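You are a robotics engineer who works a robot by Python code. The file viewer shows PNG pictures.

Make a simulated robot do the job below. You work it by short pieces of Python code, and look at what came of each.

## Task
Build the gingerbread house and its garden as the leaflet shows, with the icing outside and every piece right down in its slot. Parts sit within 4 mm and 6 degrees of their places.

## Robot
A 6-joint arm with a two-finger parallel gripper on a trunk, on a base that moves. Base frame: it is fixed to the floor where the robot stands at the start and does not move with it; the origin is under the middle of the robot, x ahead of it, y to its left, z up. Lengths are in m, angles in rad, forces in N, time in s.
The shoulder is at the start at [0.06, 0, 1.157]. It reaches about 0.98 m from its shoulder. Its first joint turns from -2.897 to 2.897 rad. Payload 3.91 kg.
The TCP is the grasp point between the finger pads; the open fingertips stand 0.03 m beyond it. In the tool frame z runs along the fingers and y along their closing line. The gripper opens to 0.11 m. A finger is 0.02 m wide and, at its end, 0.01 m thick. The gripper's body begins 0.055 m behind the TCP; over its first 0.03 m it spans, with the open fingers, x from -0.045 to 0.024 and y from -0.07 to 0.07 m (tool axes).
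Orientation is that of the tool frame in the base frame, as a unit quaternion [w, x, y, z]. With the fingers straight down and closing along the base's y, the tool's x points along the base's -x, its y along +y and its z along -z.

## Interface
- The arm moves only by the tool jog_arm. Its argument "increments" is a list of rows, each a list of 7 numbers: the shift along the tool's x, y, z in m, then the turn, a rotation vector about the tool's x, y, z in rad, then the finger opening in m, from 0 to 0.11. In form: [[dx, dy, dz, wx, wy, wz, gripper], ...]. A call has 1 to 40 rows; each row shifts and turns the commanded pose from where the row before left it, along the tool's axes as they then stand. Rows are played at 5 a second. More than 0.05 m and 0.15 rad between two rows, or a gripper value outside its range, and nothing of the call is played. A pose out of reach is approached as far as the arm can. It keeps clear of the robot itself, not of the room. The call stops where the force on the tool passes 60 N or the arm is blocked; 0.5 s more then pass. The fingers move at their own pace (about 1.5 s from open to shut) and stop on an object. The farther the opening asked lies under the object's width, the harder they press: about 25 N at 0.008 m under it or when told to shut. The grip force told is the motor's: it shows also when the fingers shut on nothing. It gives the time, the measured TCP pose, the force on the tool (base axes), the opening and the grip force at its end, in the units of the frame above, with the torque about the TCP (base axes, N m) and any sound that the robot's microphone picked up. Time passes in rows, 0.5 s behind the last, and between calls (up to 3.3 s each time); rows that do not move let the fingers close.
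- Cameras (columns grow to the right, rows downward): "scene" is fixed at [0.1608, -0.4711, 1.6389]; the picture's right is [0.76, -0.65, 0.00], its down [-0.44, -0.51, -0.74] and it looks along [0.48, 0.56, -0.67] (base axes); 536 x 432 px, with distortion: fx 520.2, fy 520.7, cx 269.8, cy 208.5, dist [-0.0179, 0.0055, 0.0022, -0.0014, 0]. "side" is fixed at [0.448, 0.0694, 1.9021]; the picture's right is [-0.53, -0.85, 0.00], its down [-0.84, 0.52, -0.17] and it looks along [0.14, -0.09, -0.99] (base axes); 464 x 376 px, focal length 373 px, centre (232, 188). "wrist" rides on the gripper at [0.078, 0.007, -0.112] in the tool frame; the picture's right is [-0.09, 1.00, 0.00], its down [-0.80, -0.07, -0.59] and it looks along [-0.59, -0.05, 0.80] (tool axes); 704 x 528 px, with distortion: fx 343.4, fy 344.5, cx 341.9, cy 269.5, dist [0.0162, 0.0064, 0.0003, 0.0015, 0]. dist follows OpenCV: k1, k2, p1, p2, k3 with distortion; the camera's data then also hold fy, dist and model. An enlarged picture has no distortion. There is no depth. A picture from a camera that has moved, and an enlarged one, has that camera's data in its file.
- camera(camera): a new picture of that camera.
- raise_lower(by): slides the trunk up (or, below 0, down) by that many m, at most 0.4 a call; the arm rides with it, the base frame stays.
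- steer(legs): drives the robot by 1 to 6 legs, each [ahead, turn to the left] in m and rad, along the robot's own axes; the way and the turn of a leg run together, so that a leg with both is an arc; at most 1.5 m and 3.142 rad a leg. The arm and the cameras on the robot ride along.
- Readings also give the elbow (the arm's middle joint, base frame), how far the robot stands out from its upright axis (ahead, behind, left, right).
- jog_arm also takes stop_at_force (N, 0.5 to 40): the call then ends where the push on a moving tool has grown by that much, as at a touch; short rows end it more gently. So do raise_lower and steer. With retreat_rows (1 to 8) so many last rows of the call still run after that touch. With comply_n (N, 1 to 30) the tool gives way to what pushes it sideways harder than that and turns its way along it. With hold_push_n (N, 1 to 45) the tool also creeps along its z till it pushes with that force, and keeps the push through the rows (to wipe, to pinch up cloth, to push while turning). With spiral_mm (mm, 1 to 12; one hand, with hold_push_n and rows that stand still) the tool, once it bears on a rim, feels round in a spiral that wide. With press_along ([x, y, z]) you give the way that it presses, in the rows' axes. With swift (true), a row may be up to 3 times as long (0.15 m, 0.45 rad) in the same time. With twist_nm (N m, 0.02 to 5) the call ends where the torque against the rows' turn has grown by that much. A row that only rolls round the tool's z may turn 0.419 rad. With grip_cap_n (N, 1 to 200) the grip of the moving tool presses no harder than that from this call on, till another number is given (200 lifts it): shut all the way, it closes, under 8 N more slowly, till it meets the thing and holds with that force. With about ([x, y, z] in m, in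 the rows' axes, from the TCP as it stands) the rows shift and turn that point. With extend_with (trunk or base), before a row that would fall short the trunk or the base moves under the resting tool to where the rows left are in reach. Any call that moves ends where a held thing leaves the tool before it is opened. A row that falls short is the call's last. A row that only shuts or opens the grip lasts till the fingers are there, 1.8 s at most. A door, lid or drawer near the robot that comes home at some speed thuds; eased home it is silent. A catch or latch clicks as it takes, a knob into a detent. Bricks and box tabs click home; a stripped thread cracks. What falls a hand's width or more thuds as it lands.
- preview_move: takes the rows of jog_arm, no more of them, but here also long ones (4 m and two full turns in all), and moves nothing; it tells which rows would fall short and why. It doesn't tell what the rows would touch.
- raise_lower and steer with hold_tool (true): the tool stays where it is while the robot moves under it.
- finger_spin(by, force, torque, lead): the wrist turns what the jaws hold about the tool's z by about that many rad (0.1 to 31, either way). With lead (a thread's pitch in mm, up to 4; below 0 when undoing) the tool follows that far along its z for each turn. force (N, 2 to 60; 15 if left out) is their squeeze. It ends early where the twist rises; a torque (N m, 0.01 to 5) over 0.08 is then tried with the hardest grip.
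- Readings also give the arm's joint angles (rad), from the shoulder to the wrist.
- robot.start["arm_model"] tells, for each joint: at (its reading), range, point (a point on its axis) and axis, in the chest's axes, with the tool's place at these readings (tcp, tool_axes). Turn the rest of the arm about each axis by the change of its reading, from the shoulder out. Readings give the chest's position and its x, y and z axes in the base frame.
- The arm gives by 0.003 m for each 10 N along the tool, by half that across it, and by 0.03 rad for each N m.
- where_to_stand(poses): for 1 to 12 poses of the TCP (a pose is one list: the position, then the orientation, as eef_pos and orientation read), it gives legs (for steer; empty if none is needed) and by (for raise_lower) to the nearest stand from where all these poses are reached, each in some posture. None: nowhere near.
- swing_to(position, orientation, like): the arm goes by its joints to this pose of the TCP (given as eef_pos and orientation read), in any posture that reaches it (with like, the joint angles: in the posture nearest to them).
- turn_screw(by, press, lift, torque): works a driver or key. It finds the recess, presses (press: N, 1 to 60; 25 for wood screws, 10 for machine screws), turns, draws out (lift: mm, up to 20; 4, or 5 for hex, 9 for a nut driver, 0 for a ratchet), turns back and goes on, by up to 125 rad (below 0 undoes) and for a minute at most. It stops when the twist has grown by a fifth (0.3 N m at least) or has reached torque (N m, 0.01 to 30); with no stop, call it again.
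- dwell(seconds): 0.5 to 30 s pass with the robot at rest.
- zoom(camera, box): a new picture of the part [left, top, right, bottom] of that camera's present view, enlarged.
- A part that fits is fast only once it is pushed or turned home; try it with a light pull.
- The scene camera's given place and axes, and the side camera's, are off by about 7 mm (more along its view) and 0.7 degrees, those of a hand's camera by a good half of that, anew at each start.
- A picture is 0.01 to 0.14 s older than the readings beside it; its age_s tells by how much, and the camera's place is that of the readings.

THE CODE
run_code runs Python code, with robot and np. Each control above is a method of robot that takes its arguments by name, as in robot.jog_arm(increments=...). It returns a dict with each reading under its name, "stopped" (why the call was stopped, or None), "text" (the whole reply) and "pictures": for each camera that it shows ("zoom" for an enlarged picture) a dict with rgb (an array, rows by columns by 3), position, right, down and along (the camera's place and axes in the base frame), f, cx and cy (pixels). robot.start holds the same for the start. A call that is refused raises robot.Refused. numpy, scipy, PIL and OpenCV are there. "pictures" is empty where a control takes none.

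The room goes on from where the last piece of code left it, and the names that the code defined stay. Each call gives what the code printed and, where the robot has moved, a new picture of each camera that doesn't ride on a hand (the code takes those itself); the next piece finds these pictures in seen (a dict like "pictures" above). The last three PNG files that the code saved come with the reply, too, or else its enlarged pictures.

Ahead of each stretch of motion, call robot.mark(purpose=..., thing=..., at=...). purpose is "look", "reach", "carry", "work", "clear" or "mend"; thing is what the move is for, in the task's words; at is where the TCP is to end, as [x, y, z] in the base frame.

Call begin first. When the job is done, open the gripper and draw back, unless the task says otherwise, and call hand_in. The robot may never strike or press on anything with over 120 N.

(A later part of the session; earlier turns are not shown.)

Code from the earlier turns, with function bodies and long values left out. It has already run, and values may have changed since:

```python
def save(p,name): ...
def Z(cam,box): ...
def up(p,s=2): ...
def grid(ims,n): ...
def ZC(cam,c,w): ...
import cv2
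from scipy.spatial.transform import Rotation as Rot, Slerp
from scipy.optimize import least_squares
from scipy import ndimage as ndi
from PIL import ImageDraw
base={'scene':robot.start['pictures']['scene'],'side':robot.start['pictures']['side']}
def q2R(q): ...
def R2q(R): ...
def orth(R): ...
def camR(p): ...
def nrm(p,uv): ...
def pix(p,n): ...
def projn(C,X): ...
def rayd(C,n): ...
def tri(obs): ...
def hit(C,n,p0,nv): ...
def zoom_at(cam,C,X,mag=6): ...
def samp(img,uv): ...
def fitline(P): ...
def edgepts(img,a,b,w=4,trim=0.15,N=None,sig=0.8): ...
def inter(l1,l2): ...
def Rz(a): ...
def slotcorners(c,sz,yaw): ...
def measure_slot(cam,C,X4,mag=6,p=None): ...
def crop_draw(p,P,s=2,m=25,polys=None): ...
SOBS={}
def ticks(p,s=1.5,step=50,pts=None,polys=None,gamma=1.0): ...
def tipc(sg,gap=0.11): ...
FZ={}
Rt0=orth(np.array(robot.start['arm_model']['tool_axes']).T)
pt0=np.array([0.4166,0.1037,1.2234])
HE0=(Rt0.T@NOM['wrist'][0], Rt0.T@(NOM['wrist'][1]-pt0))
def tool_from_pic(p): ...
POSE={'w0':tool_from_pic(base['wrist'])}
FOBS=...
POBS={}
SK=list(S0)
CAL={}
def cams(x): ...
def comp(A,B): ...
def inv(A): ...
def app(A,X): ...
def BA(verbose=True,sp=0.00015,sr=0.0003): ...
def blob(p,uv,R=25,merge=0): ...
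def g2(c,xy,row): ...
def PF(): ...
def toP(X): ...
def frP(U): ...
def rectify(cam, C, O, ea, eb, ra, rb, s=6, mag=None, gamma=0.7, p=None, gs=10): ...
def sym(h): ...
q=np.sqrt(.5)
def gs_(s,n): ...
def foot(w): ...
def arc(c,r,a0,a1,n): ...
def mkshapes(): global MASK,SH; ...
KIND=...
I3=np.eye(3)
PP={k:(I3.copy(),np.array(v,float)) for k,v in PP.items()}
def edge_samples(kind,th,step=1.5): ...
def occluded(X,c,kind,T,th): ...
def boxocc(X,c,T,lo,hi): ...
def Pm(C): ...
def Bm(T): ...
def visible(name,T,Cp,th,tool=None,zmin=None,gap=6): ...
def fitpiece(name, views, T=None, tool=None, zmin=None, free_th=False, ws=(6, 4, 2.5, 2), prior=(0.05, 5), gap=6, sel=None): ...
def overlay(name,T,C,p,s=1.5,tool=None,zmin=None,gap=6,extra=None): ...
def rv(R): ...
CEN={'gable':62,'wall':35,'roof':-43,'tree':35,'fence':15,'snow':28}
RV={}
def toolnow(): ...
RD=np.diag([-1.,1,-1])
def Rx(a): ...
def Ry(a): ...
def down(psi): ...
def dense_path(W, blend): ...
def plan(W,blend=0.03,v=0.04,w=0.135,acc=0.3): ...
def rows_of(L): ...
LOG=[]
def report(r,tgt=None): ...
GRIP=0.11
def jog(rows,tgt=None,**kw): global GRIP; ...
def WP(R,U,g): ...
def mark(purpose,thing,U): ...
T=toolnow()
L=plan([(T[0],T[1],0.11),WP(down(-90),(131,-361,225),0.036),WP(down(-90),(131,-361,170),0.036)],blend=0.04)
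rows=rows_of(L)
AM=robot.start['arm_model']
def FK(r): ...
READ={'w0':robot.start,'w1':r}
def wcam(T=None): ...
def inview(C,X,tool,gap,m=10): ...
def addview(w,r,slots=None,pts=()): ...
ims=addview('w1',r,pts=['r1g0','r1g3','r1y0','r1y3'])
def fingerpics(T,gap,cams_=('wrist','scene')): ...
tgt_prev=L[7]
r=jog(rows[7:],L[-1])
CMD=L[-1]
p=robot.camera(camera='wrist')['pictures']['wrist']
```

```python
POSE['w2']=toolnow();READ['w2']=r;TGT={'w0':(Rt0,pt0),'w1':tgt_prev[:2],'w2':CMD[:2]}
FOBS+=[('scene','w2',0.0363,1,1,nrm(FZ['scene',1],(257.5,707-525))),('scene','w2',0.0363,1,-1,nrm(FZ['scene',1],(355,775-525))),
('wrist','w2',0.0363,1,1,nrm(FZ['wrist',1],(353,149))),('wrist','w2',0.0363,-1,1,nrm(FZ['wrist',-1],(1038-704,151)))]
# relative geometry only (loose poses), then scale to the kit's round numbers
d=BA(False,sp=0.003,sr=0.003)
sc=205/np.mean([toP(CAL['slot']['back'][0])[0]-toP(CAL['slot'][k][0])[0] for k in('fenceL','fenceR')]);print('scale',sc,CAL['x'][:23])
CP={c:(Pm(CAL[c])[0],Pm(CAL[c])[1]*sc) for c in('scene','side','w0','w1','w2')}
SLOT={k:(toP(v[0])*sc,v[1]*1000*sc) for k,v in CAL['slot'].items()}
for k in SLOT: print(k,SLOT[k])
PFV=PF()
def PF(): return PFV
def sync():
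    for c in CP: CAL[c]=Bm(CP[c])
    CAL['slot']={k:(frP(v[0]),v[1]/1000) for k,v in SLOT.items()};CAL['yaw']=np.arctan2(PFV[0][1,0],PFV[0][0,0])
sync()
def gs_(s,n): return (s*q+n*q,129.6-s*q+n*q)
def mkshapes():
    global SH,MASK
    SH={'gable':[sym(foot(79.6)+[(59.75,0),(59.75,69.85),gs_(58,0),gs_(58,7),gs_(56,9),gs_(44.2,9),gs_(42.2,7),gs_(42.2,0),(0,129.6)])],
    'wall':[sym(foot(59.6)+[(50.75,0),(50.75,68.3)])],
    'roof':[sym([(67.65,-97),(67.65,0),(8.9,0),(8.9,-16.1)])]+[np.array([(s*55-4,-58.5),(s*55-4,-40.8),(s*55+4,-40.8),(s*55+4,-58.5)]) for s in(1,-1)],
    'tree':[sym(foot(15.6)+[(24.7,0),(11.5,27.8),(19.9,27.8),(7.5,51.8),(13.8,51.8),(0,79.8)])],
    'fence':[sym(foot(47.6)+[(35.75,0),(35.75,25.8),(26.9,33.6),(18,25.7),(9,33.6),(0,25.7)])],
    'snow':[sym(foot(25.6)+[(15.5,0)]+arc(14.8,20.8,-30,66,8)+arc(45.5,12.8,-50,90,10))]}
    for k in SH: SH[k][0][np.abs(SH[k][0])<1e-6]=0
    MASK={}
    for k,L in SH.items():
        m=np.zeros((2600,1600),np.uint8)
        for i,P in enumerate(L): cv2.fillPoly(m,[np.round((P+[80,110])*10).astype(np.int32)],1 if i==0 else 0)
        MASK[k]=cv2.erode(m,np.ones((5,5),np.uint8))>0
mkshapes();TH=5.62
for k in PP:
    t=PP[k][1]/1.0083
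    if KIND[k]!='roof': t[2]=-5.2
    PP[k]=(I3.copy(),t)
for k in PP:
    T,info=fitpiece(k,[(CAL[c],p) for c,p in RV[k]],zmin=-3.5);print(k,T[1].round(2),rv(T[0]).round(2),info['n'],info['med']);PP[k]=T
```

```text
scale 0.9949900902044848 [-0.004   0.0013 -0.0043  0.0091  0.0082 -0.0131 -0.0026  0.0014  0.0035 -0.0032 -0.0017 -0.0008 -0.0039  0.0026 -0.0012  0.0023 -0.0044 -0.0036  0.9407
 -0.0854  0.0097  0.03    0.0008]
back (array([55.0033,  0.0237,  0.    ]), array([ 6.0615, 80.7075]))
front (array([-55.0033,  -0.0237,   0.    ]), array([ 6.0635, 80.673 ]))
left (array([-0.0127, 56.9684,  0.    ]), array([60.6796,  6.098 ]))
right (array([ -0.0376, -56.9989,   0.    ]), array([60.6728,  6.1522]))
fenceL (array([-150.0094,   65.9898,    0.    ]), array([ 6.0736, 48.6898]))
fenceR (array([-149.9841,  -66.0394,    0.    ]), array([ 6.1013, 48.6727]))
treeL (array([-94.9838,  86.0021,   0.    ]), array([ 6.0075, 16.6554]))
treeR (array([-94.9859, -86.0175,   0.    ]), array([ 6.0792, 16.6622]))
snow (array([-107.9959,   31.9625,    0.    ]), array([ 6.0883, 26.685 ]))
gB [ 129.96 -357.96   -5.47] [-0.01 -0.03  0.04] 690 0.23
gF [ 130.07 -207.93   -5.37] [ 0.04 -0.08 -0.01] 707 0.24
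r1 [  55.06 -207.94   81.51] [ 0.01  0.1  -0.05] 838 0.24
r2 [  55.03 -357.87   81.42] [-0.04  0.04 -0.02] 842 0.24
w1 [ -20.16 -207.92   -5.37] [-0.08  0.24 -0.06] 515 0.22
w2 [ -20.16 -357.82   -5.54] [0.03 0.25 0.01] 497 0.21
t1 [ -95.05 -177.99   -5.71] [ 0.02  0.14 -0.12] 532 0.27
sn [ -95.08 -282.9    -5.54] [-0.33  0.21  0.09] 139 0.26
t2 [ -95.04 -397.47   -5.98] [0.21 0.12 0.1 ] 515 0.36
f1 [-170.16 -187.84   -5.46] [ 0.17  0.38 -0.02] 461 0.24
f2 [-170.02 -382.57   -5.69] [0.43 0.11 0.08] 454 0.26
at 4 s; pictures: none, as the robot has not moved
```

```python
for k,c in dict(back=(55,0),front=(-55,0),left=(0,57),right=(0,-57),fenceL=(-150,66),fenceR=(-150,-66),treeL=(-95,86),treeR=(-95,-86),snow=(-108,32)).items():
    SLOT[k]=(np.r_[c,0.],np.where(SLOT[k][1]<7,6.08,SLOT[k][1]))
sync()
USED=set();HELD=None;PLACED=set()
def toolocc(X,c,tool,gap):
    return boxocc(X,c,tool,(-13,gap/2-1,-60),(13,gap/2+18,33))|boxocc(X,c,tool,(-13,-gap/2-18,-60),(13,-gap/2+1,33))|boxocc(X,c,tool,(-47,-72,-100),(26,72,-53))
def scene_edges(Cp,tool,gap):
    XS=[];DS=[]
    for k in PP:
        if k==HELD or k in('sn','t1','t2'): continue
        P,D,N=visible(k,PP[k],Cp,TH,None,1.5 if k in PLACED else -3.5);XS.append(app(PP[k],P));DS.append(D@PP[k][0].T)
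    E=[];DD=[]
    for k,(c,sz) in SLOT.items():
        if k in USED: continue
        Q=slotcorners(c,sz,0)
        for i in range(4):
            a,b=Q[i],Q[(i+1)%4];L_=np.linalg.norm(b-a)
            for t in np.linspace(1.5,L_-1.5,max(3,int(L_/1.0))): E.append(a+(b-a)*t/L_);DD.append((b-a)/L_)
    if E:
        E=np.array(E);DD=np.array(DD);m=np.ones(len(E),bool)
        for k in PP: m&=~occluded(E,Cp[1],KIND[k],PP[k],TH+4)
        XS.append(E[m]);DS.append(DD[m])
    X=np.vstack(XS);D=np.vstack(DS);m=~toolocc(X,Cp[1],tool,gap)&(((X-Cp[1])@Cp[0])[:,2]>20)
    return X[m],D[m]
def wrist_tiles():
    return [Z('wrist',[x,y,x+234,y+175.5]) for y in(0,150) for x in(0,235,470)]
def find_edges(p,uv,n,w):
    ss=np.arange(-w-3,w+3.01,0.25)
    if 'sm' not in p: p['sm']=ndi.gaussian_filter(p['rgb'].astype(np.float32),(0.6,0.6,0))
    V=samp(p['sm'],uv[:,None]+ss[None,:,None]*n[:,None]);g=np.linalg.norm(ndi.gaussian_filter1d(V,2.5,axis=1,order=1,mode='nearest'),axis=-1)*4
    gi=g[:,12:-12];i=gi.argmax(1);ok=(i>0)&(i<gi.shape[1]-1)&(gi.max(1)>4)
    return ok,uv+ss[12+i][:,None]*n,np.minimum(1,gi.max(1)/15)
def HEm(): return (CAL['HE'][0],CAL['HE'][1]*1000)
def localize(C0,tiles,gap,ws=(14,9,5,3,2.5)):
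    x=np.zeros(6)
    def CC(x): return (C0[0]@Rot.from_rotvec(x[:3]).as_matrix(),C0[1]+x[3:])
    for it,w in enumerate(ws):
        C=CC(x);data=[]
        if it in(0,2): X,D=scene_edges(C,comp(C,inv(HEm())),gap)
        for p in tiles:
            uv=pix(p,projn(C,X));H,W=p['rgb'].shape[:2];m=(uv[:,0]>8)&(uv[:,0]<W-8)&(uv[:,1]>8)&(uv[:,1]<H-8)
            if m.sum()==0: continue
            t=pix(p,projn(C,X[m]+D[m]*.5))-uv[m];t/=np.linalg.norm(t,axis=1,keepdims=True);n=np.c_[-t[:,1],t[:,0]]
            ok,e,wt=find_edges(p,uv[m],n,w);data.append((p,X[m][ok],e[ok],n[ok],wt[ok]))
        def res(x): return np.concatenate([((pix(p,projn(CC(x),X_))-e)*n).sum(1)*wt for p,X_,e,n,wt in data]+[x[:3]/0.01,x[3:]/5])
        s=least_squares(res,x,loss='cauchy',f_scale=max(0.7,w/4),x_scale=[.003]*3+[1]*3);x=s.x
    rr=res(x)[:-6];return CC(x),dict(n=len(rr),med=round(float(np.median(np.abs(rr))),2),sd=np.sqrt(np.diag(np.linalg.pinv(s.jac.T@s.jac))).round(4))
def show_loc(C,tiles,gap,s=0.8):
    X,D=scene_edges(C,comp(C,inv(HEm())),gap);ims=[]
    for p in tiles:
        im=up(p,s);d=ImageDraw.Draw(im)
        for u in pix(p,projn(C,X))*s: d.point(tuple(u),fill=(0,255,255))
        ims.append(im)
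    return grid(ims,3)
tiles=wrist_tiles()
C,info=localize(CP['w2'],tiles,36.3);print(C[1],CP['w2'][1],rv(C[0]@CP['w2'][0].T),info)
Tt=comp(C,inv(HEm()));print(Tt[1],rv(Tt[0]@down(-90).T))
show_loc(C,tiles,36.3).save('a.png')
```

```text
[ 136.3101 -278.6992  281.1723] [ 135.1038 -279.4129  282.0992] [ 0.058  -0.0161 -0.0488] {'n': 1028, 'med': 0.43, 'sd': array([0.0007, 0.0004, 0.0003, 0.0895, 0.1693, 0.0984])}
[ 133.3937 -359.9519  166.4853] [-0.3044  0.0149 -0.2734]
at 4 s; pictures: a.png
```

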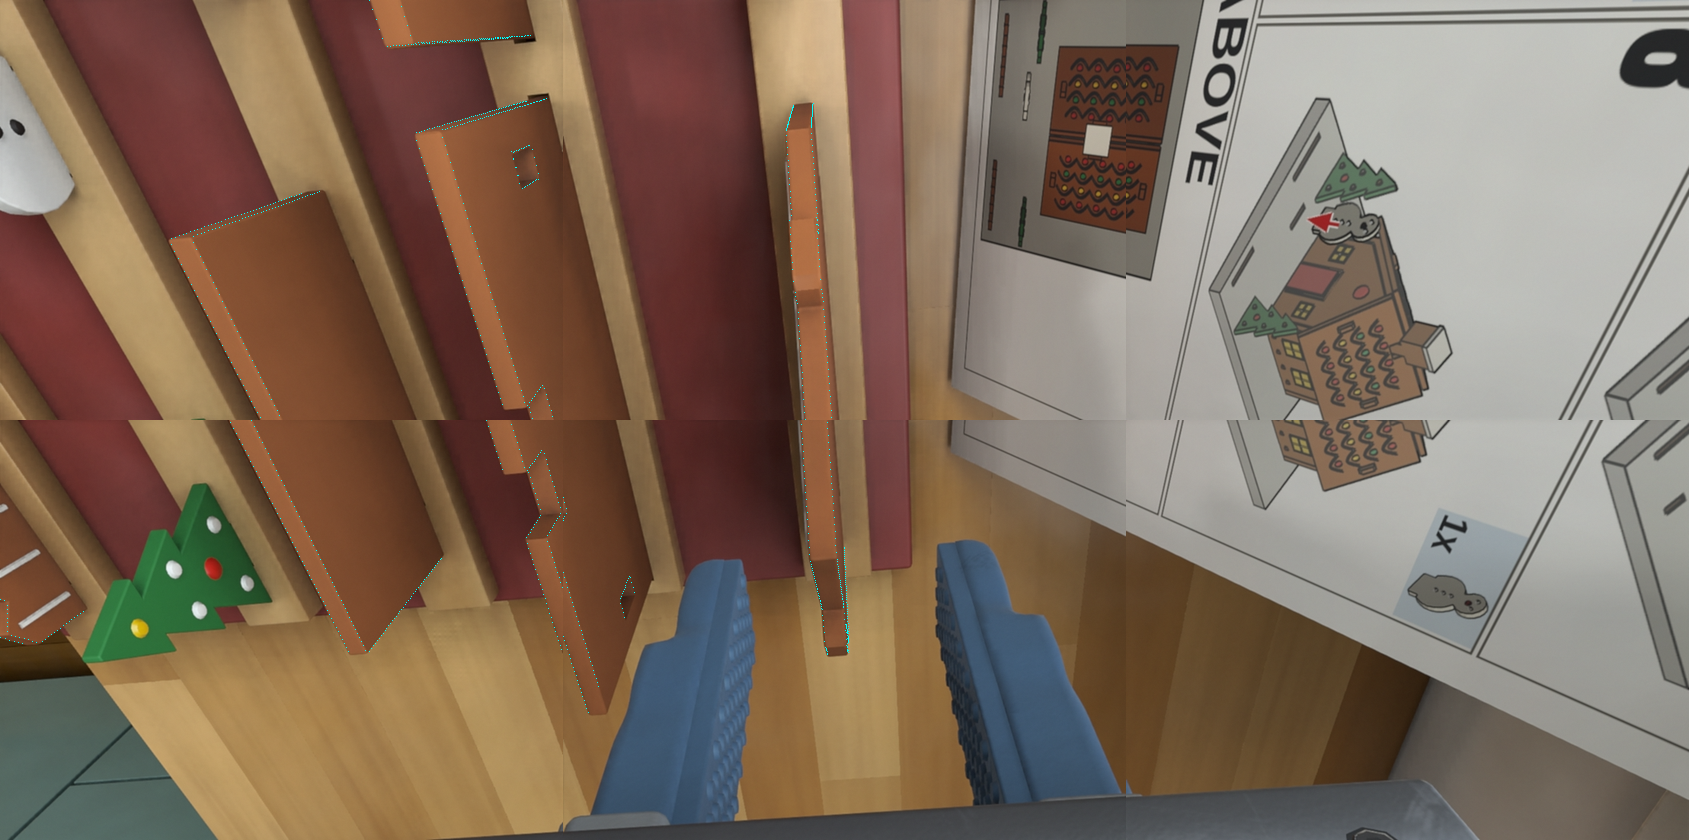

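```python
CP['w2']=C;sync()
def src(w,kind):
    if kind=='cam': return POSE[w]
    if kind=='read': return (q2R(READ[w]['orientation']),np.array(READ[w]['eef_pos']))
    if kind=='fk': return FK(READ[w])
    if kind=='tgt': return TGT[w]
def fitHE(kind,sp=0.7,sr=0.002,verbose=True,ws=None):
    WK=ws or [w for w in CP if w[0]=='w']
    def un(x): return (HE0[0]@Rot.from_rotvec(x[:3]).as_matrix(),HE0[1]*1000+x[3:6]),(Rz(x[6]),x[7:10])
    def res(x,det=False):
        HE,P=un(x);o={'prior':np.r_[x[:3]/0.006,x[3:6]/4,(x[10]-9.7)/.3,(x[11]-30)/.1,(x[12]-0.8)/.4]}
        for w in WK:
            T=comp(P,comp(CP[w],inv(HE)));S=src(w,kind);o[w]=np.r_[(T[1]-S[1]*1000)/sp,Rot.from_matrix(T[0]@S[0].T).as_rotvec()/sr]
        for j,(cam,w,gap,sg,xs,n) in enumerate(FOBS):
            X=app(comp(CP[w],inv(HE)),[xs*x[10],sg*(gap*500+x[12]),x[11]]);o[j]=(projn(CP[w if cam=='wrist' else cam],X)-n)/(0.001 if cam=='wrist' else 0.0005)
        return o if det else np.concatenate(list(o.values()))
    s=least_squares(res,np.r_[np.zeros(6),-0.085,PFV[1]*1000,9.7,30,0.8],x_scale=[.001]*3+[1]*3+[.001]+[1]*6);o=res(s.x,True)
    if verbose:
        print(kind,'cost',round(s.cost,2),s.x)
        for w in WK: print('   ',w,(o[w][:3]*sp).round(2),np.degrees(o[w][3:]*sr).round(2))
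    return un(s.x)
for kd in('cam','read','fk','tgt'): fitHE(kd,sr=0.004 if kd=='tgt' else 0.002)
```

```text
cam cost 10.26 [ -0.004    0.002   -0.0003   2.0273  -4.323   -3.118   -0.0869 656.244  178.4731 941.6184   9.7032  30.0019   0.6275]
    w0 [ 0.21 -0.76  0.73] [ 0.06 -0.06 -0.02]
    w1 [-1.52  0.75 -0.72] [-0.02  0.01 -0.04]
    w2 [ 1.31  0.01 -0.01] [ 0.06 -0.02 -0.08]
read cost 6.28 [ -0.0036   0.0023  -0.0014   1.935   -4.3534  -3.106   -0.0851 656.5903 179.4675 940.9564   9.6912  30.002    0.6146]
    w0 [-0.35 -0.42 -0.49] [0.07 0.03 0.01]
    w1 [0.21 1.05 0.72] [0.03 0.02 0.03]
    w2 [ 0.15 -0.63 -0.23] [-0.07  0.1  -0.05]
fk cost 4.25 [ -0.005    0.0028  -0.0011   2.1421  -4.4267  -2.9932  -0.0847 655.9425 179.4906 941.3435   9.6962  30.0019   0.6145]
    w0 [ 0.14 -0.2   0.23] [ 0.06 -0.02  0.03]
    w1 [-0.24  0.14 -0.53] [-0.06 -0.05  0.04]
    w2 [0.1  0.06 0.3 ] [ 0.06  0.05 -0.08]
tgt cost 5.43 [ -0.0057   0.0028  -0.0009   2.2433  -4.4246  -2.9489  -0.0853 655.8849 179.1972 940.8668   9.7006  30.0018   0.617 ]
    w0 [-0.01 -0.41  0.01] [0.05 0.04 0.01]
    w1 [-0.21  0.44  0.62] [0.05 0.02 0.09]
    w2 [ 0.22 -0.03 -0.63] [-0.2   0.04 -0.28]
at 4 s; pictures: none, as the robot has not moved
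```

```python
def setcal(HE,P):
    global PFV
    CAL['HE']=(HE[0],HE[1]/1000);PFV=(P[0],P[1]/1000);sync()
setcal(*fitHE('fk',verbose=False))
LAST=r
def report(r,tgt=None):
    global LAST
    LAST=r;T=FK(r);Tp=Pm(T)
    print('t',r['time_s'],'stop',r['stopped'],'| fk(P)',Tp[1].round(2),'F(P)',(PF()[0].T@np.array(r['ft_force'])).round(1),'M',(PF()[0].T@np.array(r['wrist_torque'])).round(2),'gap',r['finger_gap'],r['grip_force'])
    if tgt is not None: print('   err(P) mm',(PF()[0].T@(T[1]-tgt[1])*1000).round(2),'deg',(PF()[0].T@rv(T[0]@tgt[0].T)).round(2),'q',r['joint angles'])
    ex=[k for k in r if k not in robot.start.keys() and not k.startswith('joints allow')]
    if ex: print('   ',{k:r[k] for k in ex})
NV=3
def where(store=True,show=None):
    # visual tool pose in plate frame (mm)
    global NV,TILES
    F=Pm(FK(LAST));gap=LAST['finger_gap']*1000;TILES=wrist_tiles()
    if HELD: PP[HELD]=comp(F,GRASP)
    C,info=localize(comp(F,HEm()),TILES,gap);T=comp(C,inv(HEm()))
    print('vis',T[1].round(2),'vis-fk',(T[1]-F[1]).round(2),rv(T[0]@F[0].T).round(2),info['n'],info['med'],info['sd'][3:].round(2))
    if store:
        w='w%d'%NV;NV+=1;CP[w]=C;READ[w]=LAST;POSE[w]=toolnow()
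    if show: show_loc(C,TILES,gap).save(show)
    return T
def go(cur,wps,blend=0.03,v=0.04,w=0.135,acc=0.3,extra=None,preview=False,**kw):
    L=plan([WP(cur[0],cur[1],GRIP)]+[WP(*x) for x in wps],blend,v,w,acc);rows=rows_of(L)+(extra or [])
    if preview:
        print(len(rows),robot.preview_move(increments=rows)['text']);return L
    return jog(rows,L[-1],**kw)
cur=comp(CP['w2'],inv(HEm()));print(cur[1],rv(cur[0]@down(-90).T))
r=go(cur,[(down(-90),(130,-358,124),0.022)],v=0.02)
cur=where();print(rv(cur[0]@down(-90).T))
up(Z('wrist',[235,100,470,320]),1.3).save('a.png')
```

```text
[ 133.4214 -359.7033  167.0144] [-0.2377  0.0201 -0.2797]
t 6.1 stop None | fk(P) [ 129.53 -358.87  123.86] F(P) [-0.   0.4 -0.2] M [ 0.02  0.02 -0.01] gap 0.0223 0.0
   err(P) mm [-0.47 -0.87 -0.14] deg [0.41 0.13 0.26] q [0.267, 0.993, 0.0, 0.876, 0.007, 1.276, 1.382]
vis [ 129.92 -357.88  124.53] vis-fk [0.39 0.98 0.67] [-0.01 -0.04  0.02] 998 0.49 [0.08 0.14 0.08]
[0.3968 0.0912 0.2759]
at 6 s; pictures: scene, side, a.png
```

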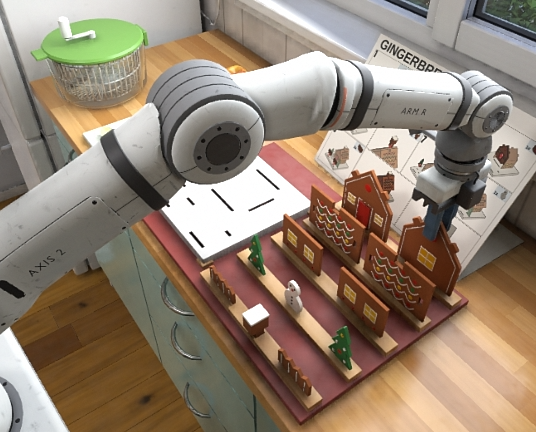

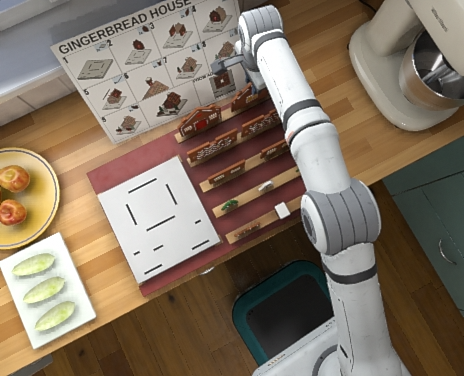

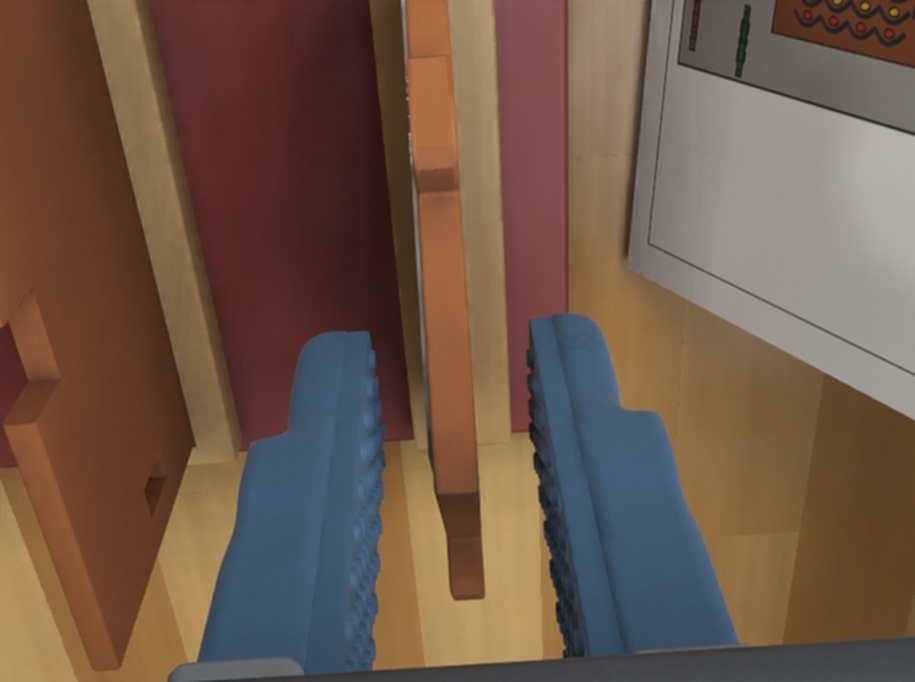

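```python
r=jog([[0,0,0,0,0,0,0.0]])
cur=where();print(rv(cur[0]@down(-90).T), r['joint angles'])
up(Z('wrist',[235,100,470,320]),1.3).save('a.png')
L=go(cur,[(cur[0],cur[1]+[0,0,25],0),(down(-90),(125,-350,250),0),(down(90),(55,0,250),0),(down(90),(55,0,155),0)],blend=0.05,v=[0.012,0.04,0.04,0.03],preview=True)
for l in L: print(Pm(l)[1].round(0),rv(Pm(l)[0]@RD.T)[2].round(0),end=' ')
```

```text
t 6.8 stop None | fk(P) [ 129.89 -358.93  123.15] F(P) [-0.5 -0.9 -0.3] M [ 0.04  0.01 -0.01] gap 0.0053 24.6
    {'mean force': [-0.06, -0.08, -0.02]}
vis [ 130.02 -358.04  123.82] vis-fk [0.13 0.89 0.67] [ 0.   -0.11  0.  ] 875 0.47 [0.08 0.14 0.08]
[0.4086 0.0164 0.2641] [0.267, 0.995, 0.0, 0.874, 0.007, 1.276, 1.382]
34 every row is in reach
[ 130. -358.  124.] -90.0 [ 130. -358.  130.] -90.0 [ 130. -358.  142.] -90.0 [ 130. -357.  154.] -90.0 [ 129. -356.  168.] -90.0 [ 128. -355.  193.] -90.0 [ 125. -346.  228.] -90.0 [ 122. -333.  242.] -85.0 [ 119. -322.  247.] -77.0 [ 117. -309.  250.] -69.0 [ 114. -295.  250.] -62.0 [ 111. -280.  250.] -54.0 [ 108. -265.  250.] -46.0 [ 105. -250.  250.] -39.0 [ 102. -235.  250.] -31.0 [  99. -220.  250.] -23.0 [  96. -206.  250.] -16.0 [  93. -191.  250.] -8.0 [  90. -175.  250.] 0.0 [  87. -160.  250.] 8.0 [  84. -145.  250.] 15.0 [  81. -130.  250.] 23.0 [  78. -115.  250.] 31.0 [  75. -101.  250.] 38.0 [ 72. -86. 250.] 46.0 [ 69. -71. 250.] 54.0 [ 66. -56. 250.] 61.0 [ 63. -41. 250.] 69.0 [ 61. -29. 247.] 77.0 [ 59. -19. 243.] 84.0 [ 57.  -9. 235.] 90.0 [ 55.  -0. 207.] 90.0 [ 55.   0. 179.] 90.0 [ 55.   0. 161.] 90.0 [ 55.   0. 155.] 90.0
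at 7 s; pictures: scene, side, a.png
```

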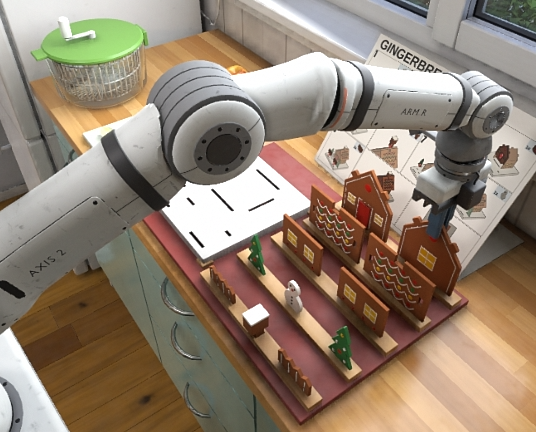

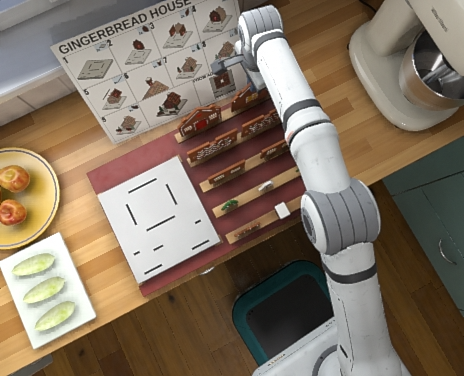

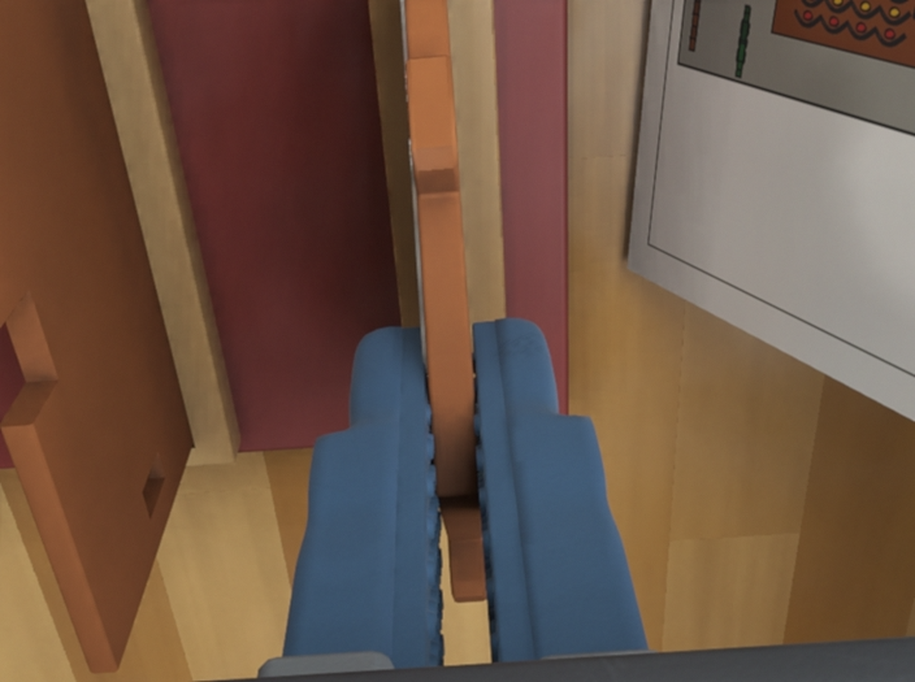

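```python
from scipy.spatial import cKDTree
HELD='gB';GRASP=comp(inv(cur),PP['gB']);print(GRASP)
LF=[toP(tri([(CAL['scene'],nrm(base['scene'],a)),(CAL['side'],nrm(base['side'],b))])[0]) for a,b in[((383,34),(50,45)),((315,160),(113,144))]];print(LF)
def cloud(kind,step=2):
    m=ndi.binary_dilation(MASK[kind],iterations=3);ii,jj=np.nonzero(m[::step*10,::step*10]);A=np.c_[jj*step-80,ii*step-110]
    return np.vstack([np.c_[np.full(len(A),s),A] for s in(-3,3)]+[edge_samples(kind,6,1)[0],edge_samples(kind,0,1)[0]])
CL={k:cloud(k) for k in SH}
def boxcloud(lo,hi,step=2):
    ax=[np.linspace(l,h,max(2,int((h-l)/step)+1)) for l,h in zip(lo,hi)];G=np.stack(np.meshgrid(*ax),-1).reshape(-1,3)
    return G[(np.isclose(G,lo)|np.isclose(G,hi)).any(1)]
tt=np.linspace(0,1,60)[:,None,None];vv=np.linspace(0,-460,90)[None,:,None]
LEAF=(LF[1]+tt*(LF[0]-LF[1])+vv*np.array([0,1,0])).reshape(-1,3)
CHIM=boxcloud((-187,-299,-5),(-153,-271,42))
BODY=np.vstack([boxcloud((-45,-70,-85),(24,70,-55),3),boxcloud((-60,-70,-135),(30,70,-85),5),boxcloud((55,-20,-150),(110,35,-92),4)])
FING=np.vstack([boxcloud((-10.5,0,5),(10.5,10.5,30),1.5),boxcloud((-11,0,-55),(11,15,5),2)])
def toolcloud(g): return np.vstack([BODY,FING+[0,g/2,0],(FING+[0,g/2,0])*[1,-1,1]])
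def clearance(L,skip=()):
    obs={k:app(PP[k],CL[KIND[k]]) for k in PP if k!=HELD and k not in skip};obs['leaf']=LEAF
    if HELD!='ch' and 'ch' not in skip: obs['ch']=CHIM
    names=np.concatenate([[k]*len(v) for k,v in obs.items()]);tr=cKDTree(np.vstack(list(obs.values())));out=[]
    for l in L:
        T=Pm(l);d,i=tr.query(app(T,toolcloud(max(l[2]*1000,6 if HELD else 0))),distance_upper_bound=60);j=d.argmin();s='T:%s%.0f'%(names[i[j]]+' ',d[j]) if np.isfinite(d[j]) else ''
        if HELD:
            d,i=tr.query(app(comp(T,GRASP),CL[KIND[HELD]]),distance_upper_bound=60);j=d.argmin()
            if np.isfinite(d[j]): s+=' H:%s %.0f'%(names[i[j]],d[j])
        out.append(s)
    print(' | '.join(out))
wps=[(cur[0],cur[1]+[0,0,22],0),(down(-90),(125,-358,265),0),(down(0),(55,-190,275),0),(down(90),(55,0,235),0),(down(90),(55,0,155),0)]
L=go(cur,wps,blend=0.045,v=[0.012,0.04,0.04,0.04,0.03],preview=True);clearance(L)
```

```text
(array([[-0.0039,  1.    ,  0.0073],
       [ 1.    ,  0.0039, -0.0008],
       [-0.0008,  0.0073, -1.    ]]), array([ -0.8385,  -0.0247, 129.2857]))
[array([354.8857,  15.2002, 229.7084]), array([206.2901,  27.1871, -33.3832])]
34 every row is in reach
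T:r2 60 H:gF 30 |  H:gF 30 |  H:gF 30 |  H:gF 30 |  H:gF 31 |  H:gF 32 |  H:gF 47 |  H:gF 50 |  H:gF 51 |  H:gF 54 |  H:r1 54 |  H:r1 51 |  H:r1 49 |  H:r1 49 |  H:gF 43 |  H:gF 38 |  H:gF 31 |  H:gF 22 |  H:gF 23 |  H:gF 36 |  H:gF 46 |  H:r1 45 |  H:r1 42 |  H:r1 42 |  H:r1 44 |  H:r1 46 |  H:r1 51 |  H:r1 54 |  H:r1 60 |  |  |  |  |  |
at 7 s; pictures: scene, side
```

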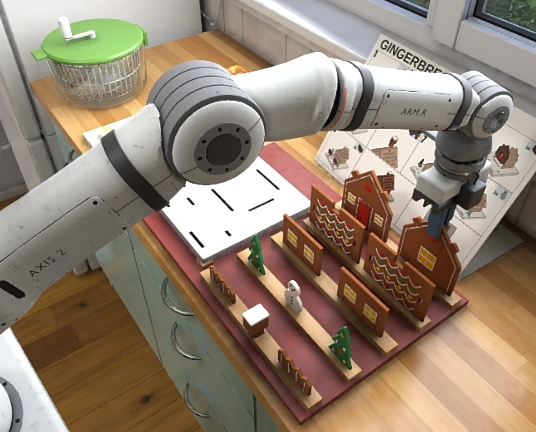

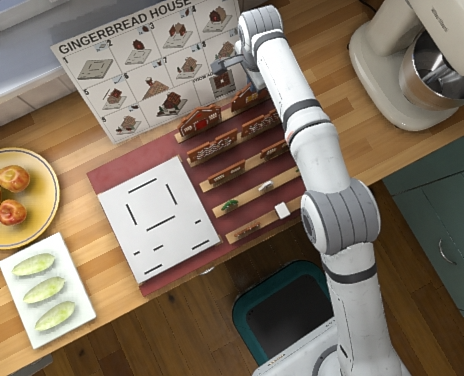

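```python
GOAL={'gB':(Rz(np.pi),np.array([55.,0,0]))}
def tool_for(k,off=(0,0,0)):
    return comp((GOAL[k][0],GOAL[k][1]+np.array(off,float)),inv(GRASP))
Tg=tool_for('gB')
mark('carry','back gable wall',Tg[1])
wps=[(cur[0],cur[1]+[0,0,22],0),(down(-90),(125,-358,265),0),(down(0),(55,-190,275),0),(Tg[0],Tg[1]+[0,0,105],0),(Tg[0],Tg[1]+[0,0,21],0)]
r=go(cur,wps,blend=0.045,v=[0.01,0.04,0.04,0.04,0.03])
cur=where(show='a.png');print(rv(cur[0]@down(90).T))
def held_views(k,T):
    X=frP(app(T,[0,0,CEN[KIND[k]]]));V=[(CAL['scene'],zoom_at('scene',CAL['scene'],X,5.3 if k[0] in 'gr' else 6)),(CAL['side'],zoom_at('side',CAL['side'],X,6))]
    return V
T=comp(cur,GRASP);V=held_views('gB',T)
grid([overlay('gB',T,C,p,1.5,tool=cur) for C,p in V],2).save('b.png')
up(zoom_at('scene',CAL['scene'],frP([55,0,8]),9),2).save('c.png')
```

```text
t 14.3 stop None | fk(P) [ 54.38  -0.2  148.34] F(P) [ 0.2  1.3 -1.1] M [-0.04 -0.01  0.01] gap 0.0052 25.1
   err(P) mm [-0.49 -0.31 -1.95] deg [-0.39  0.09  0.02] q [-0.267, 0.819, 0.0, 1.145, -0.014, 1.183, -1.218]
vis [ 55.12  -0.31 150.29] vis-fk [ 0.74 -0.11  1.94] [ 0.04 -0.1  -0.04] 723 0.07 [0.13 0.18 0.16]
[-0.7728 -0.058   0.2026]
at 14 s; pictures: scene, side, a.png, b.png, c.png
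```

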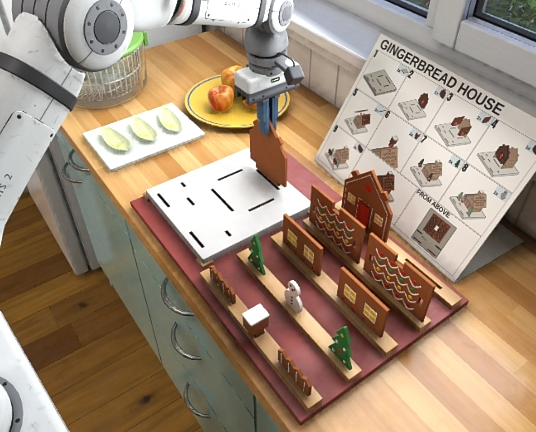

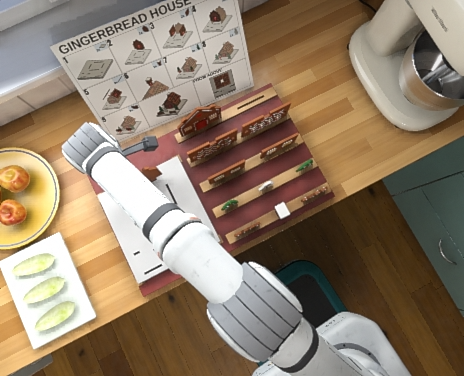

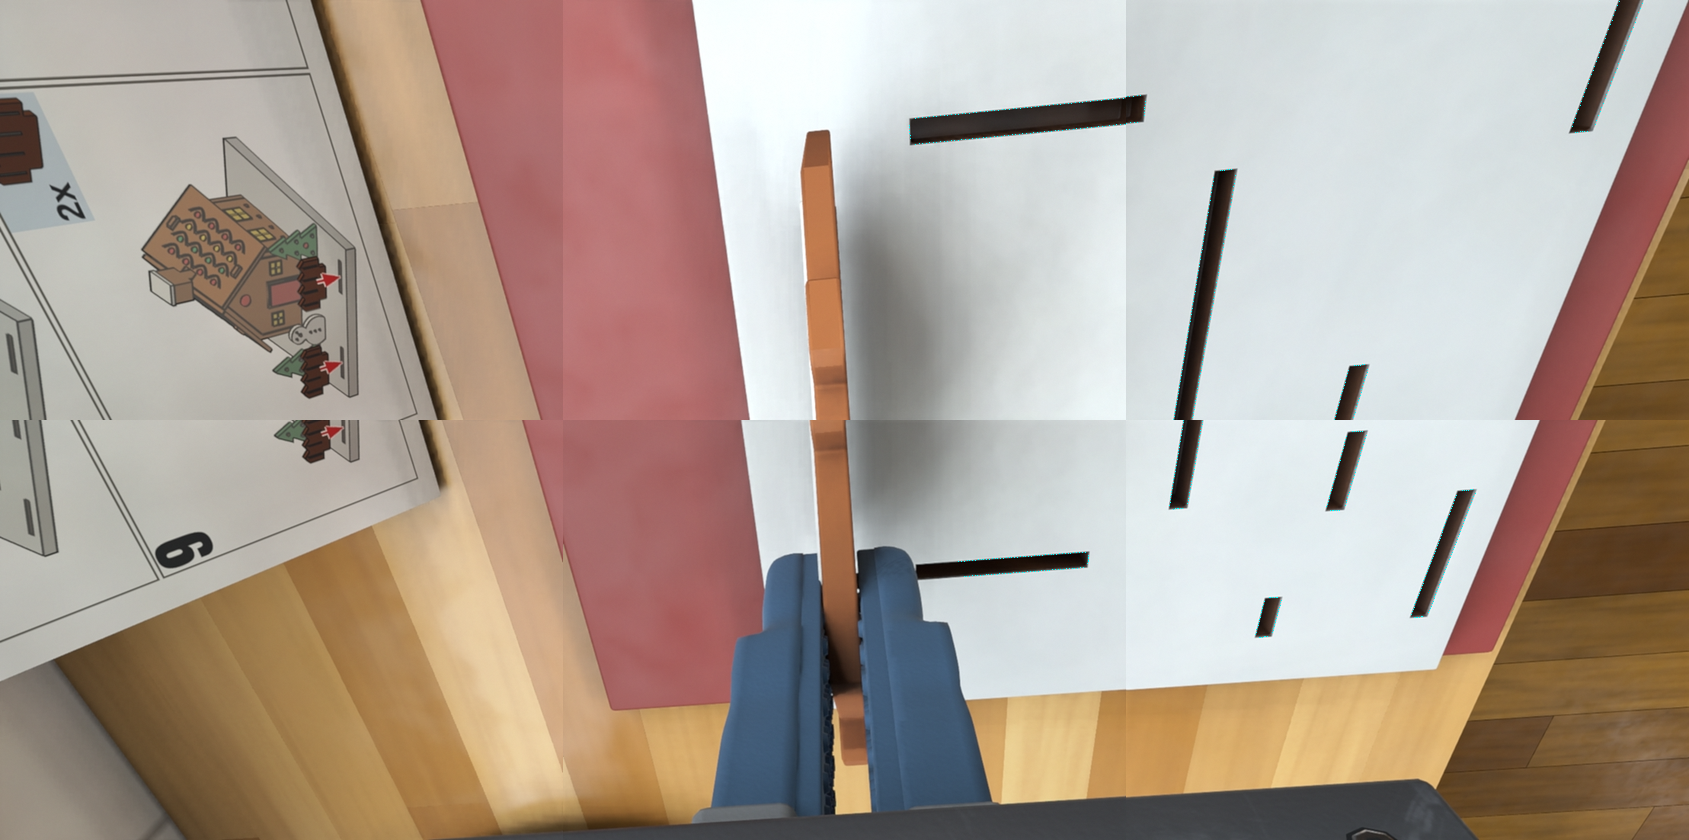

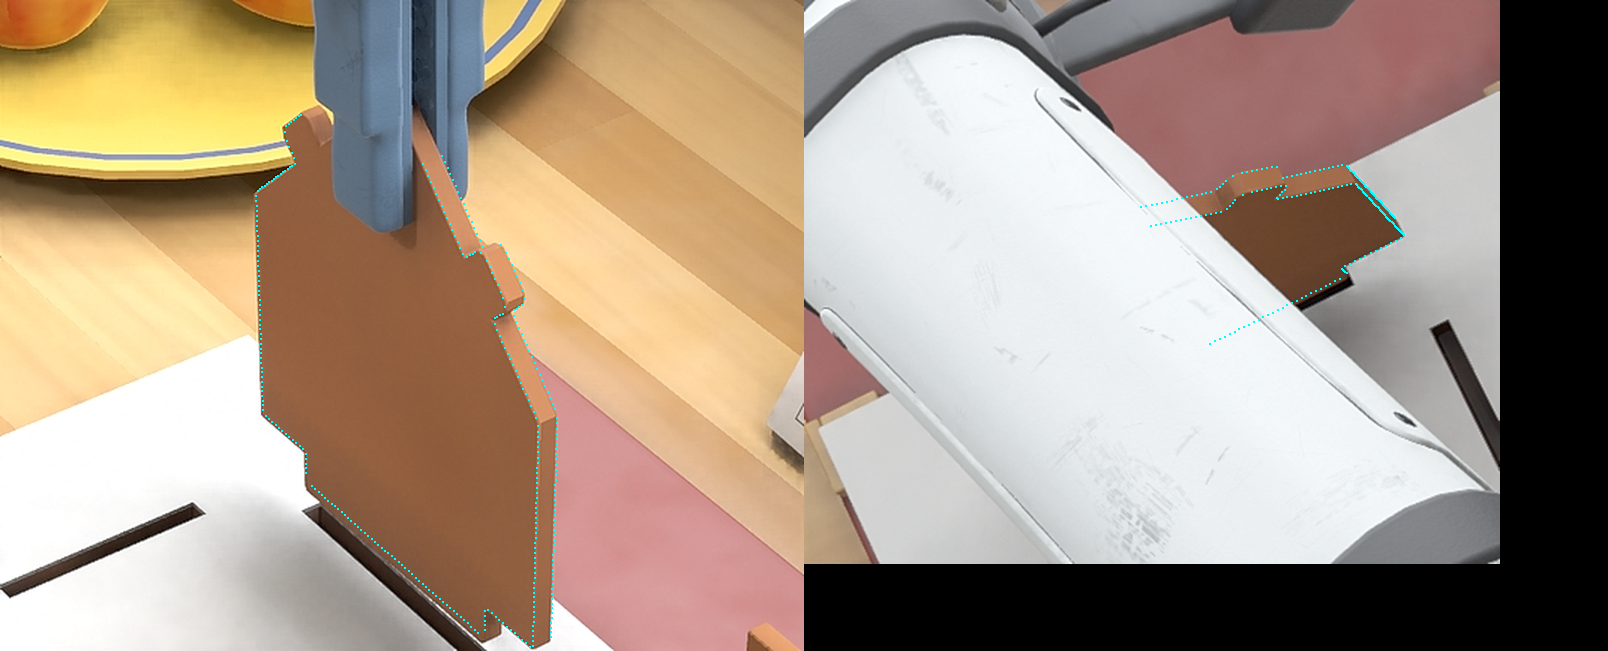

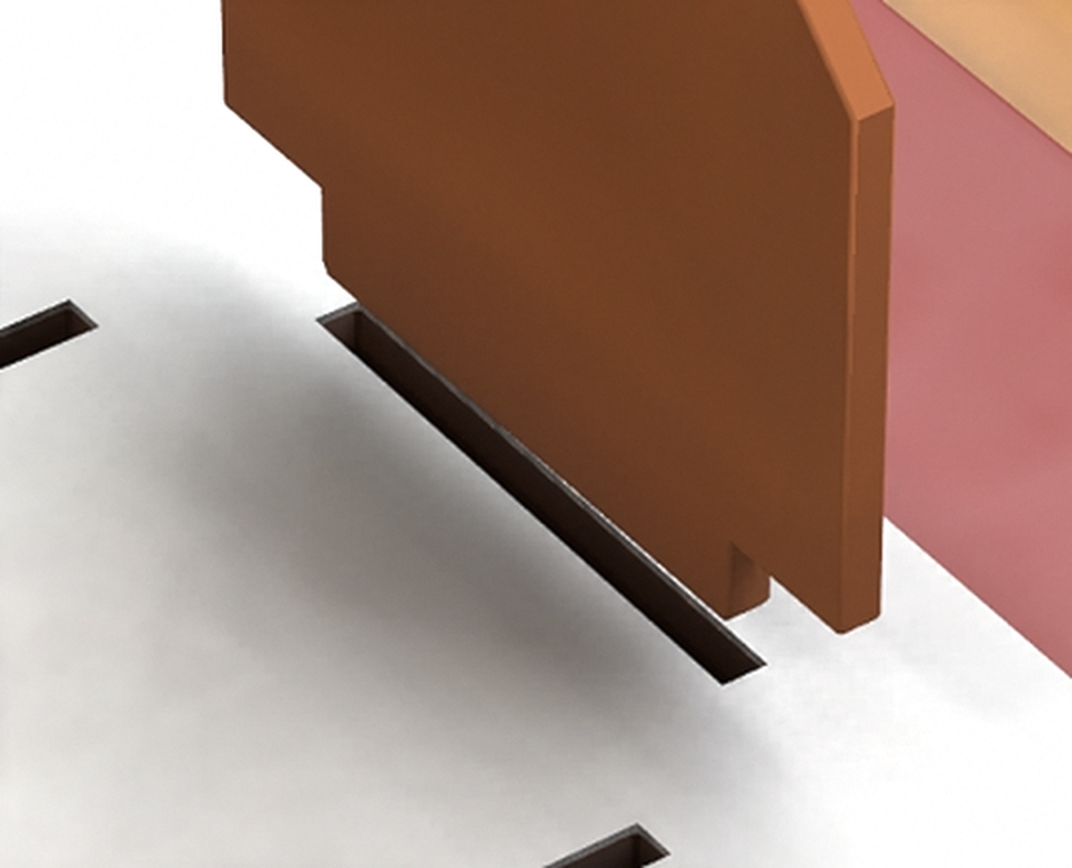

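```python
TAB=11.8
def foot(w): return [(w/2-1.0,-TAB),(w/2,-TAB+1.8),(w/2,0)]
mkshapes();CL={k:cloud(k) for k in SH}
def measure_held(cur,use_side=True,zmin=None,fn='b.png',prior=(0.02,2),**kw):
    global GRASP
    k=HELD;T=comp(cur,GRASP);V=held_views(k,T)
    if not use_side: V=V[:1]
    Cw=Bm(comp(cur,HEm()));V+=[(Cw,TILES[1]),(Cw,TILES[4])]
    T2,info=fitpiece(k,V,T=T,tool=cur,zmin=zmin,prior=prior,**kw)
    G=GOAL[k];foot_=app(T2,[0,0,-12 if k[0]!='r' else -50])-app(G,[0,0,-12 if k[0]!='r' else -50])
    print('piece',T2[1].round(2),'pred',T[1].round(2),'rot err',rv(T2[0]@G[0].T).round(2),'pred',rv(T[0]@G[0].T).round(2),'foot off',foot_.round(2),info['n'],info['med'],info['sd'][3:].round(2))
    GRASP=comp(inv(cur),T2);PP[k]=T2
    if fn: grid([overlay(k,T2,C,p,1.3 if i<len(V)-2 else 1,tool=cur,zmin=zmin) for i,(C,p) in enumerate(V[:-1])],3).save(fn)
    return T2
G0=GRASP
T=measure_held(cur,False);GRASP=G0
T=measure_held(cur);print(GRASP)
rectify('scene',CAL['scene'],app(T,[2.8,0,0]),T[0][:,1],T[0][:,2],(-65,65),(-20,10),12,gs=5).save('a.png')
```

```text
piece [54.67 -1.46 20.43] pred [55.27 -1.22 21.  ] rot err [-0.74  0.32  0.25] pred [-0.35 -0.01 -0.02] foot off [-0.4  -1.62 20.43] 575 0.26 [0.03 0.11 0.13]
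piece [54.69 -1.35 20.67] pred [55.27 -1.22 21.  ] rot err [-0.62  0.3   0.27] pred [-0.35 -0.01 -0.02] foot off [-0.38 -1.48 20.67] 727 0.26 [0.03 0.09 0.13]
(array([[ 0.0011,  1.    ,  0.0027],
       [ 1.    , -0.0011, -0.0063],
       [-0.0063,  0.0027, -1.    ]]), array([ -0.715 ,   0.5623, 129.6164]))
at 14 s; pictures: a.png
```

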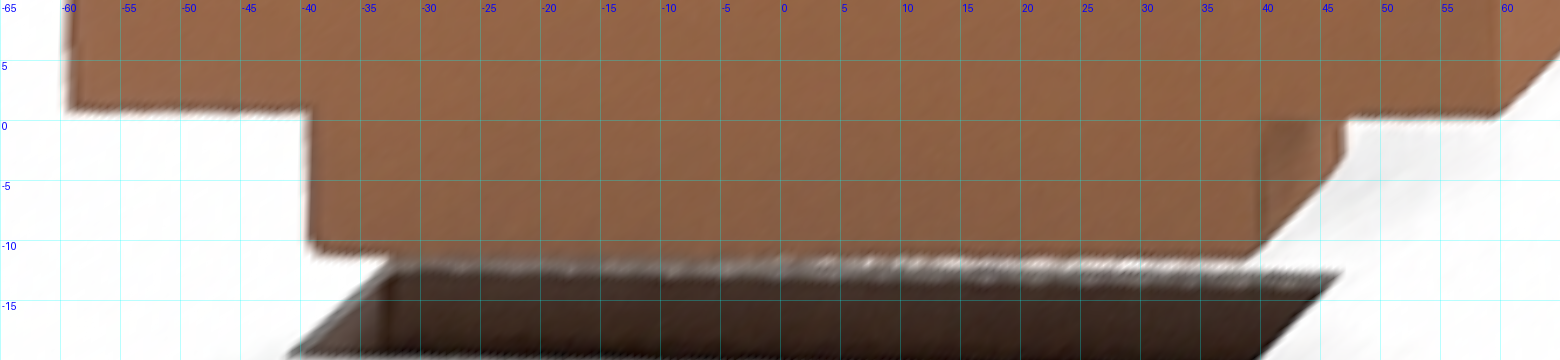

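```python
TAB=11.5
def foot(w): return [(w/2-1.5,-TAB),(w/2,-TAB+1.5),(w/2,0.35)]
mkshapes()
for k in SH:
    if k!='roof': SH[k][0][SH[k][0][:,1]==0,1]=0.35
T=measure_held(cur,fn=None)
setcal(*fitHE('fk'));cur=where(False);GRASP=comp(inv(cur),T);print(GRASP)
Tg=tool_for('gB',(0,0,14.5))
r=go(cur,[(Tg[0],Tg[1],0)],v=0.005,extra=[[0,0,0,0,0,0,0]])
cur=where();T=measure_held(cur)
```

```text
piece [54.68 -1.37 20.69] pred [54.69 -1.35 20.67] rot err [-0.61  0.31  0.26] pred [-0.62  0.3   0.27] foot off [-0.38 -1.49 20.69] 708 0.27 [0.03 0.09 0.11]
fk cost 9.86 [ -0.0052   0.0029  -0.0009   2.2071  -4.4548  -3.0219  -0.0848 655.7222 179.2298 940.8392   9.7047  30.0022   0.6281]
    w0 [-0.04 -0.41 -0.32] [ 0.05 -0.    0.03]
    w1 [-0.45 -0.12 -1.08] [-0.06 -0.03  0.04]
    w2 [-0.16 -0.26 -0.25] [ 0.08  0.05 -0.08]
    w3 [0.22 0.63 0.12] [-0.   -0.03  0.02]
    w4 [-0.05  0.56  0.13] [ 0.  -0.1  0. ]
    w5 [ 0.49 -0.4   1.4 ] [ 0.02 -0.11 -0.04]
vis [ 55.1   -0.27 150.24] vis-fk [ 0.52 -0.35  1.4 ] [ 0.03 -0.11 -0.04] 720 0.06 [0.13 0.18 0.16]
(array([[ 0.0009,  1.    ,  0.0031],
       [ 1.    , -0.0009, -0.0065],
       [-0.0065,  0.0031, -1.    ]]), array([ -0.677 ,   0.5712, 129.5606]))
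t 16.0 stop None | fk(P) [ 54.29  -0.05 144.53] F(P) [-0.2 -0.2 -1.1] M [0.03 0.02 0.01] gap 0.0052 24.8
   err(P) mm [-0.43  0.23  0.46] deg [ 0.26 -0.31  0.3 ] q [-0.264, 0.813, 0.0, 1.169, -0.003, 1.148, -1.225]
vis [ 54.61  -0.89 144.55] vis-fk [ 0.32 -0.84  0.02] [-0.07  0.03 -0.03] 725 0.18 [0.13 0.17 0.15]
piece [55.56 -0.18 14.84] pred [55.52 -0.18 14.99] rot err [ 0.2  -0.29  0.27] pred [ 0.19 -0.28  0.27] foot off [ 0.62 -0.14 14.84] 753 0.23 [0.03 0.08 0.09]
at 16 s; pictures: scene, side
```

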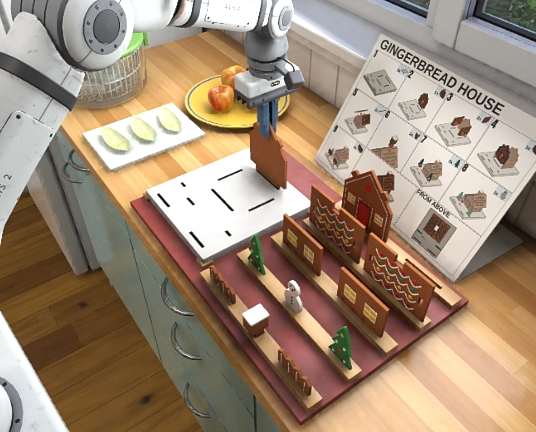

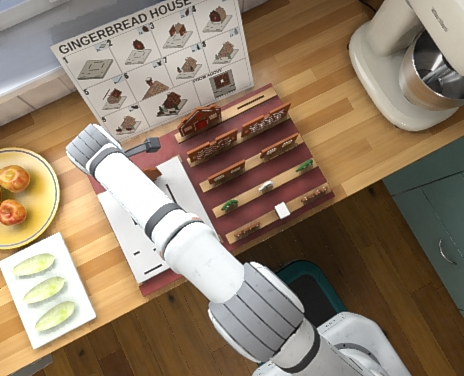

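```python
def trow(cur,d,g=0.0): return [float(x) for x in np.r_[cur[0].T@np.array(d,float)/1000,0,0,0,g]]
rows=[trow(cur,(-0.62,0.14,-1))]+[trow(cur,(0,0,-1.5))]*3+[trow(cur,(0,0,-2.5))]*4+[trow(cur,(0,0,-1))]
r=jog(rows,stop_at_force=5)
cur=where();T=measure_held(cur,zmin=1)
```

```text
t 18.1 stop None | fk(P) [ 54.     0.32 129.55] F(P) [-0.3  0.6  5. ] M [-0.23  0.05 -0.02] gap 0.0052 24.7
vis [ 54.31  -0.07 129.99] vis-fk [ 0.31 -0.39  0.44] [-0.02 -0.05 -0.03] 702 0.23 [0.12 0.17 0.15]
piece [54.84  0.19  0.27] pred [54.81  0.25  0.27] rot err [ 0.01 -0.13  0.18] pred [ 0.03 -0.1   0.21] foot off [-0.13  0.19  0.27] 587 0.23 [0.06 0.09 0.09]
at 18 s; pictures: scene, side
```

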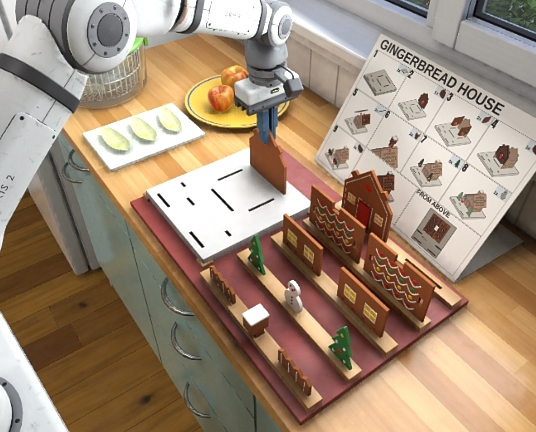

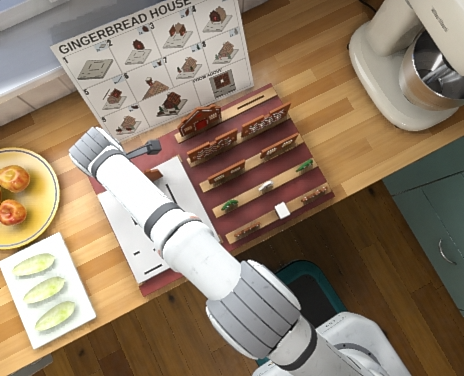

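```python
mark('work','back gable wall',cur[1]-[0,0,1])
r=jog([trow(cur,(0,0,-1)),trow(cur,(0,0,-1))])
cur=where();T=measure_held(cur,zmin=1,fn=None)
up(zoom_at('scene',CAL['scene'],frP([55,-10,8]),9),2).save('c.png')
```

```text
t 18.6 stop None | fk(P) [ 53.93   1.15 131.09] F(P) [-0.3  0.7  4.7] M [-0.29  0.01 -0.01] gap 0.0052 25.3
vis [ 54.47   0.21 129.83] vis-fk [ 0.54 -0.94 -1.25] [-0.   -0.01  0.01] 701 0.23 [0.12 0.17 0.15]
piece [54.85  0.17  0.17] pred [54.91  0.24  0.11] rot err [-0.11 -0.07  0.18] pred [-0.09 -0.09  0.15] foot off [-0.14  0.15  0.17] 594 0.24 [0.06 0.09 0.09]
at 19 s; pictures: scene, side, c.png
```

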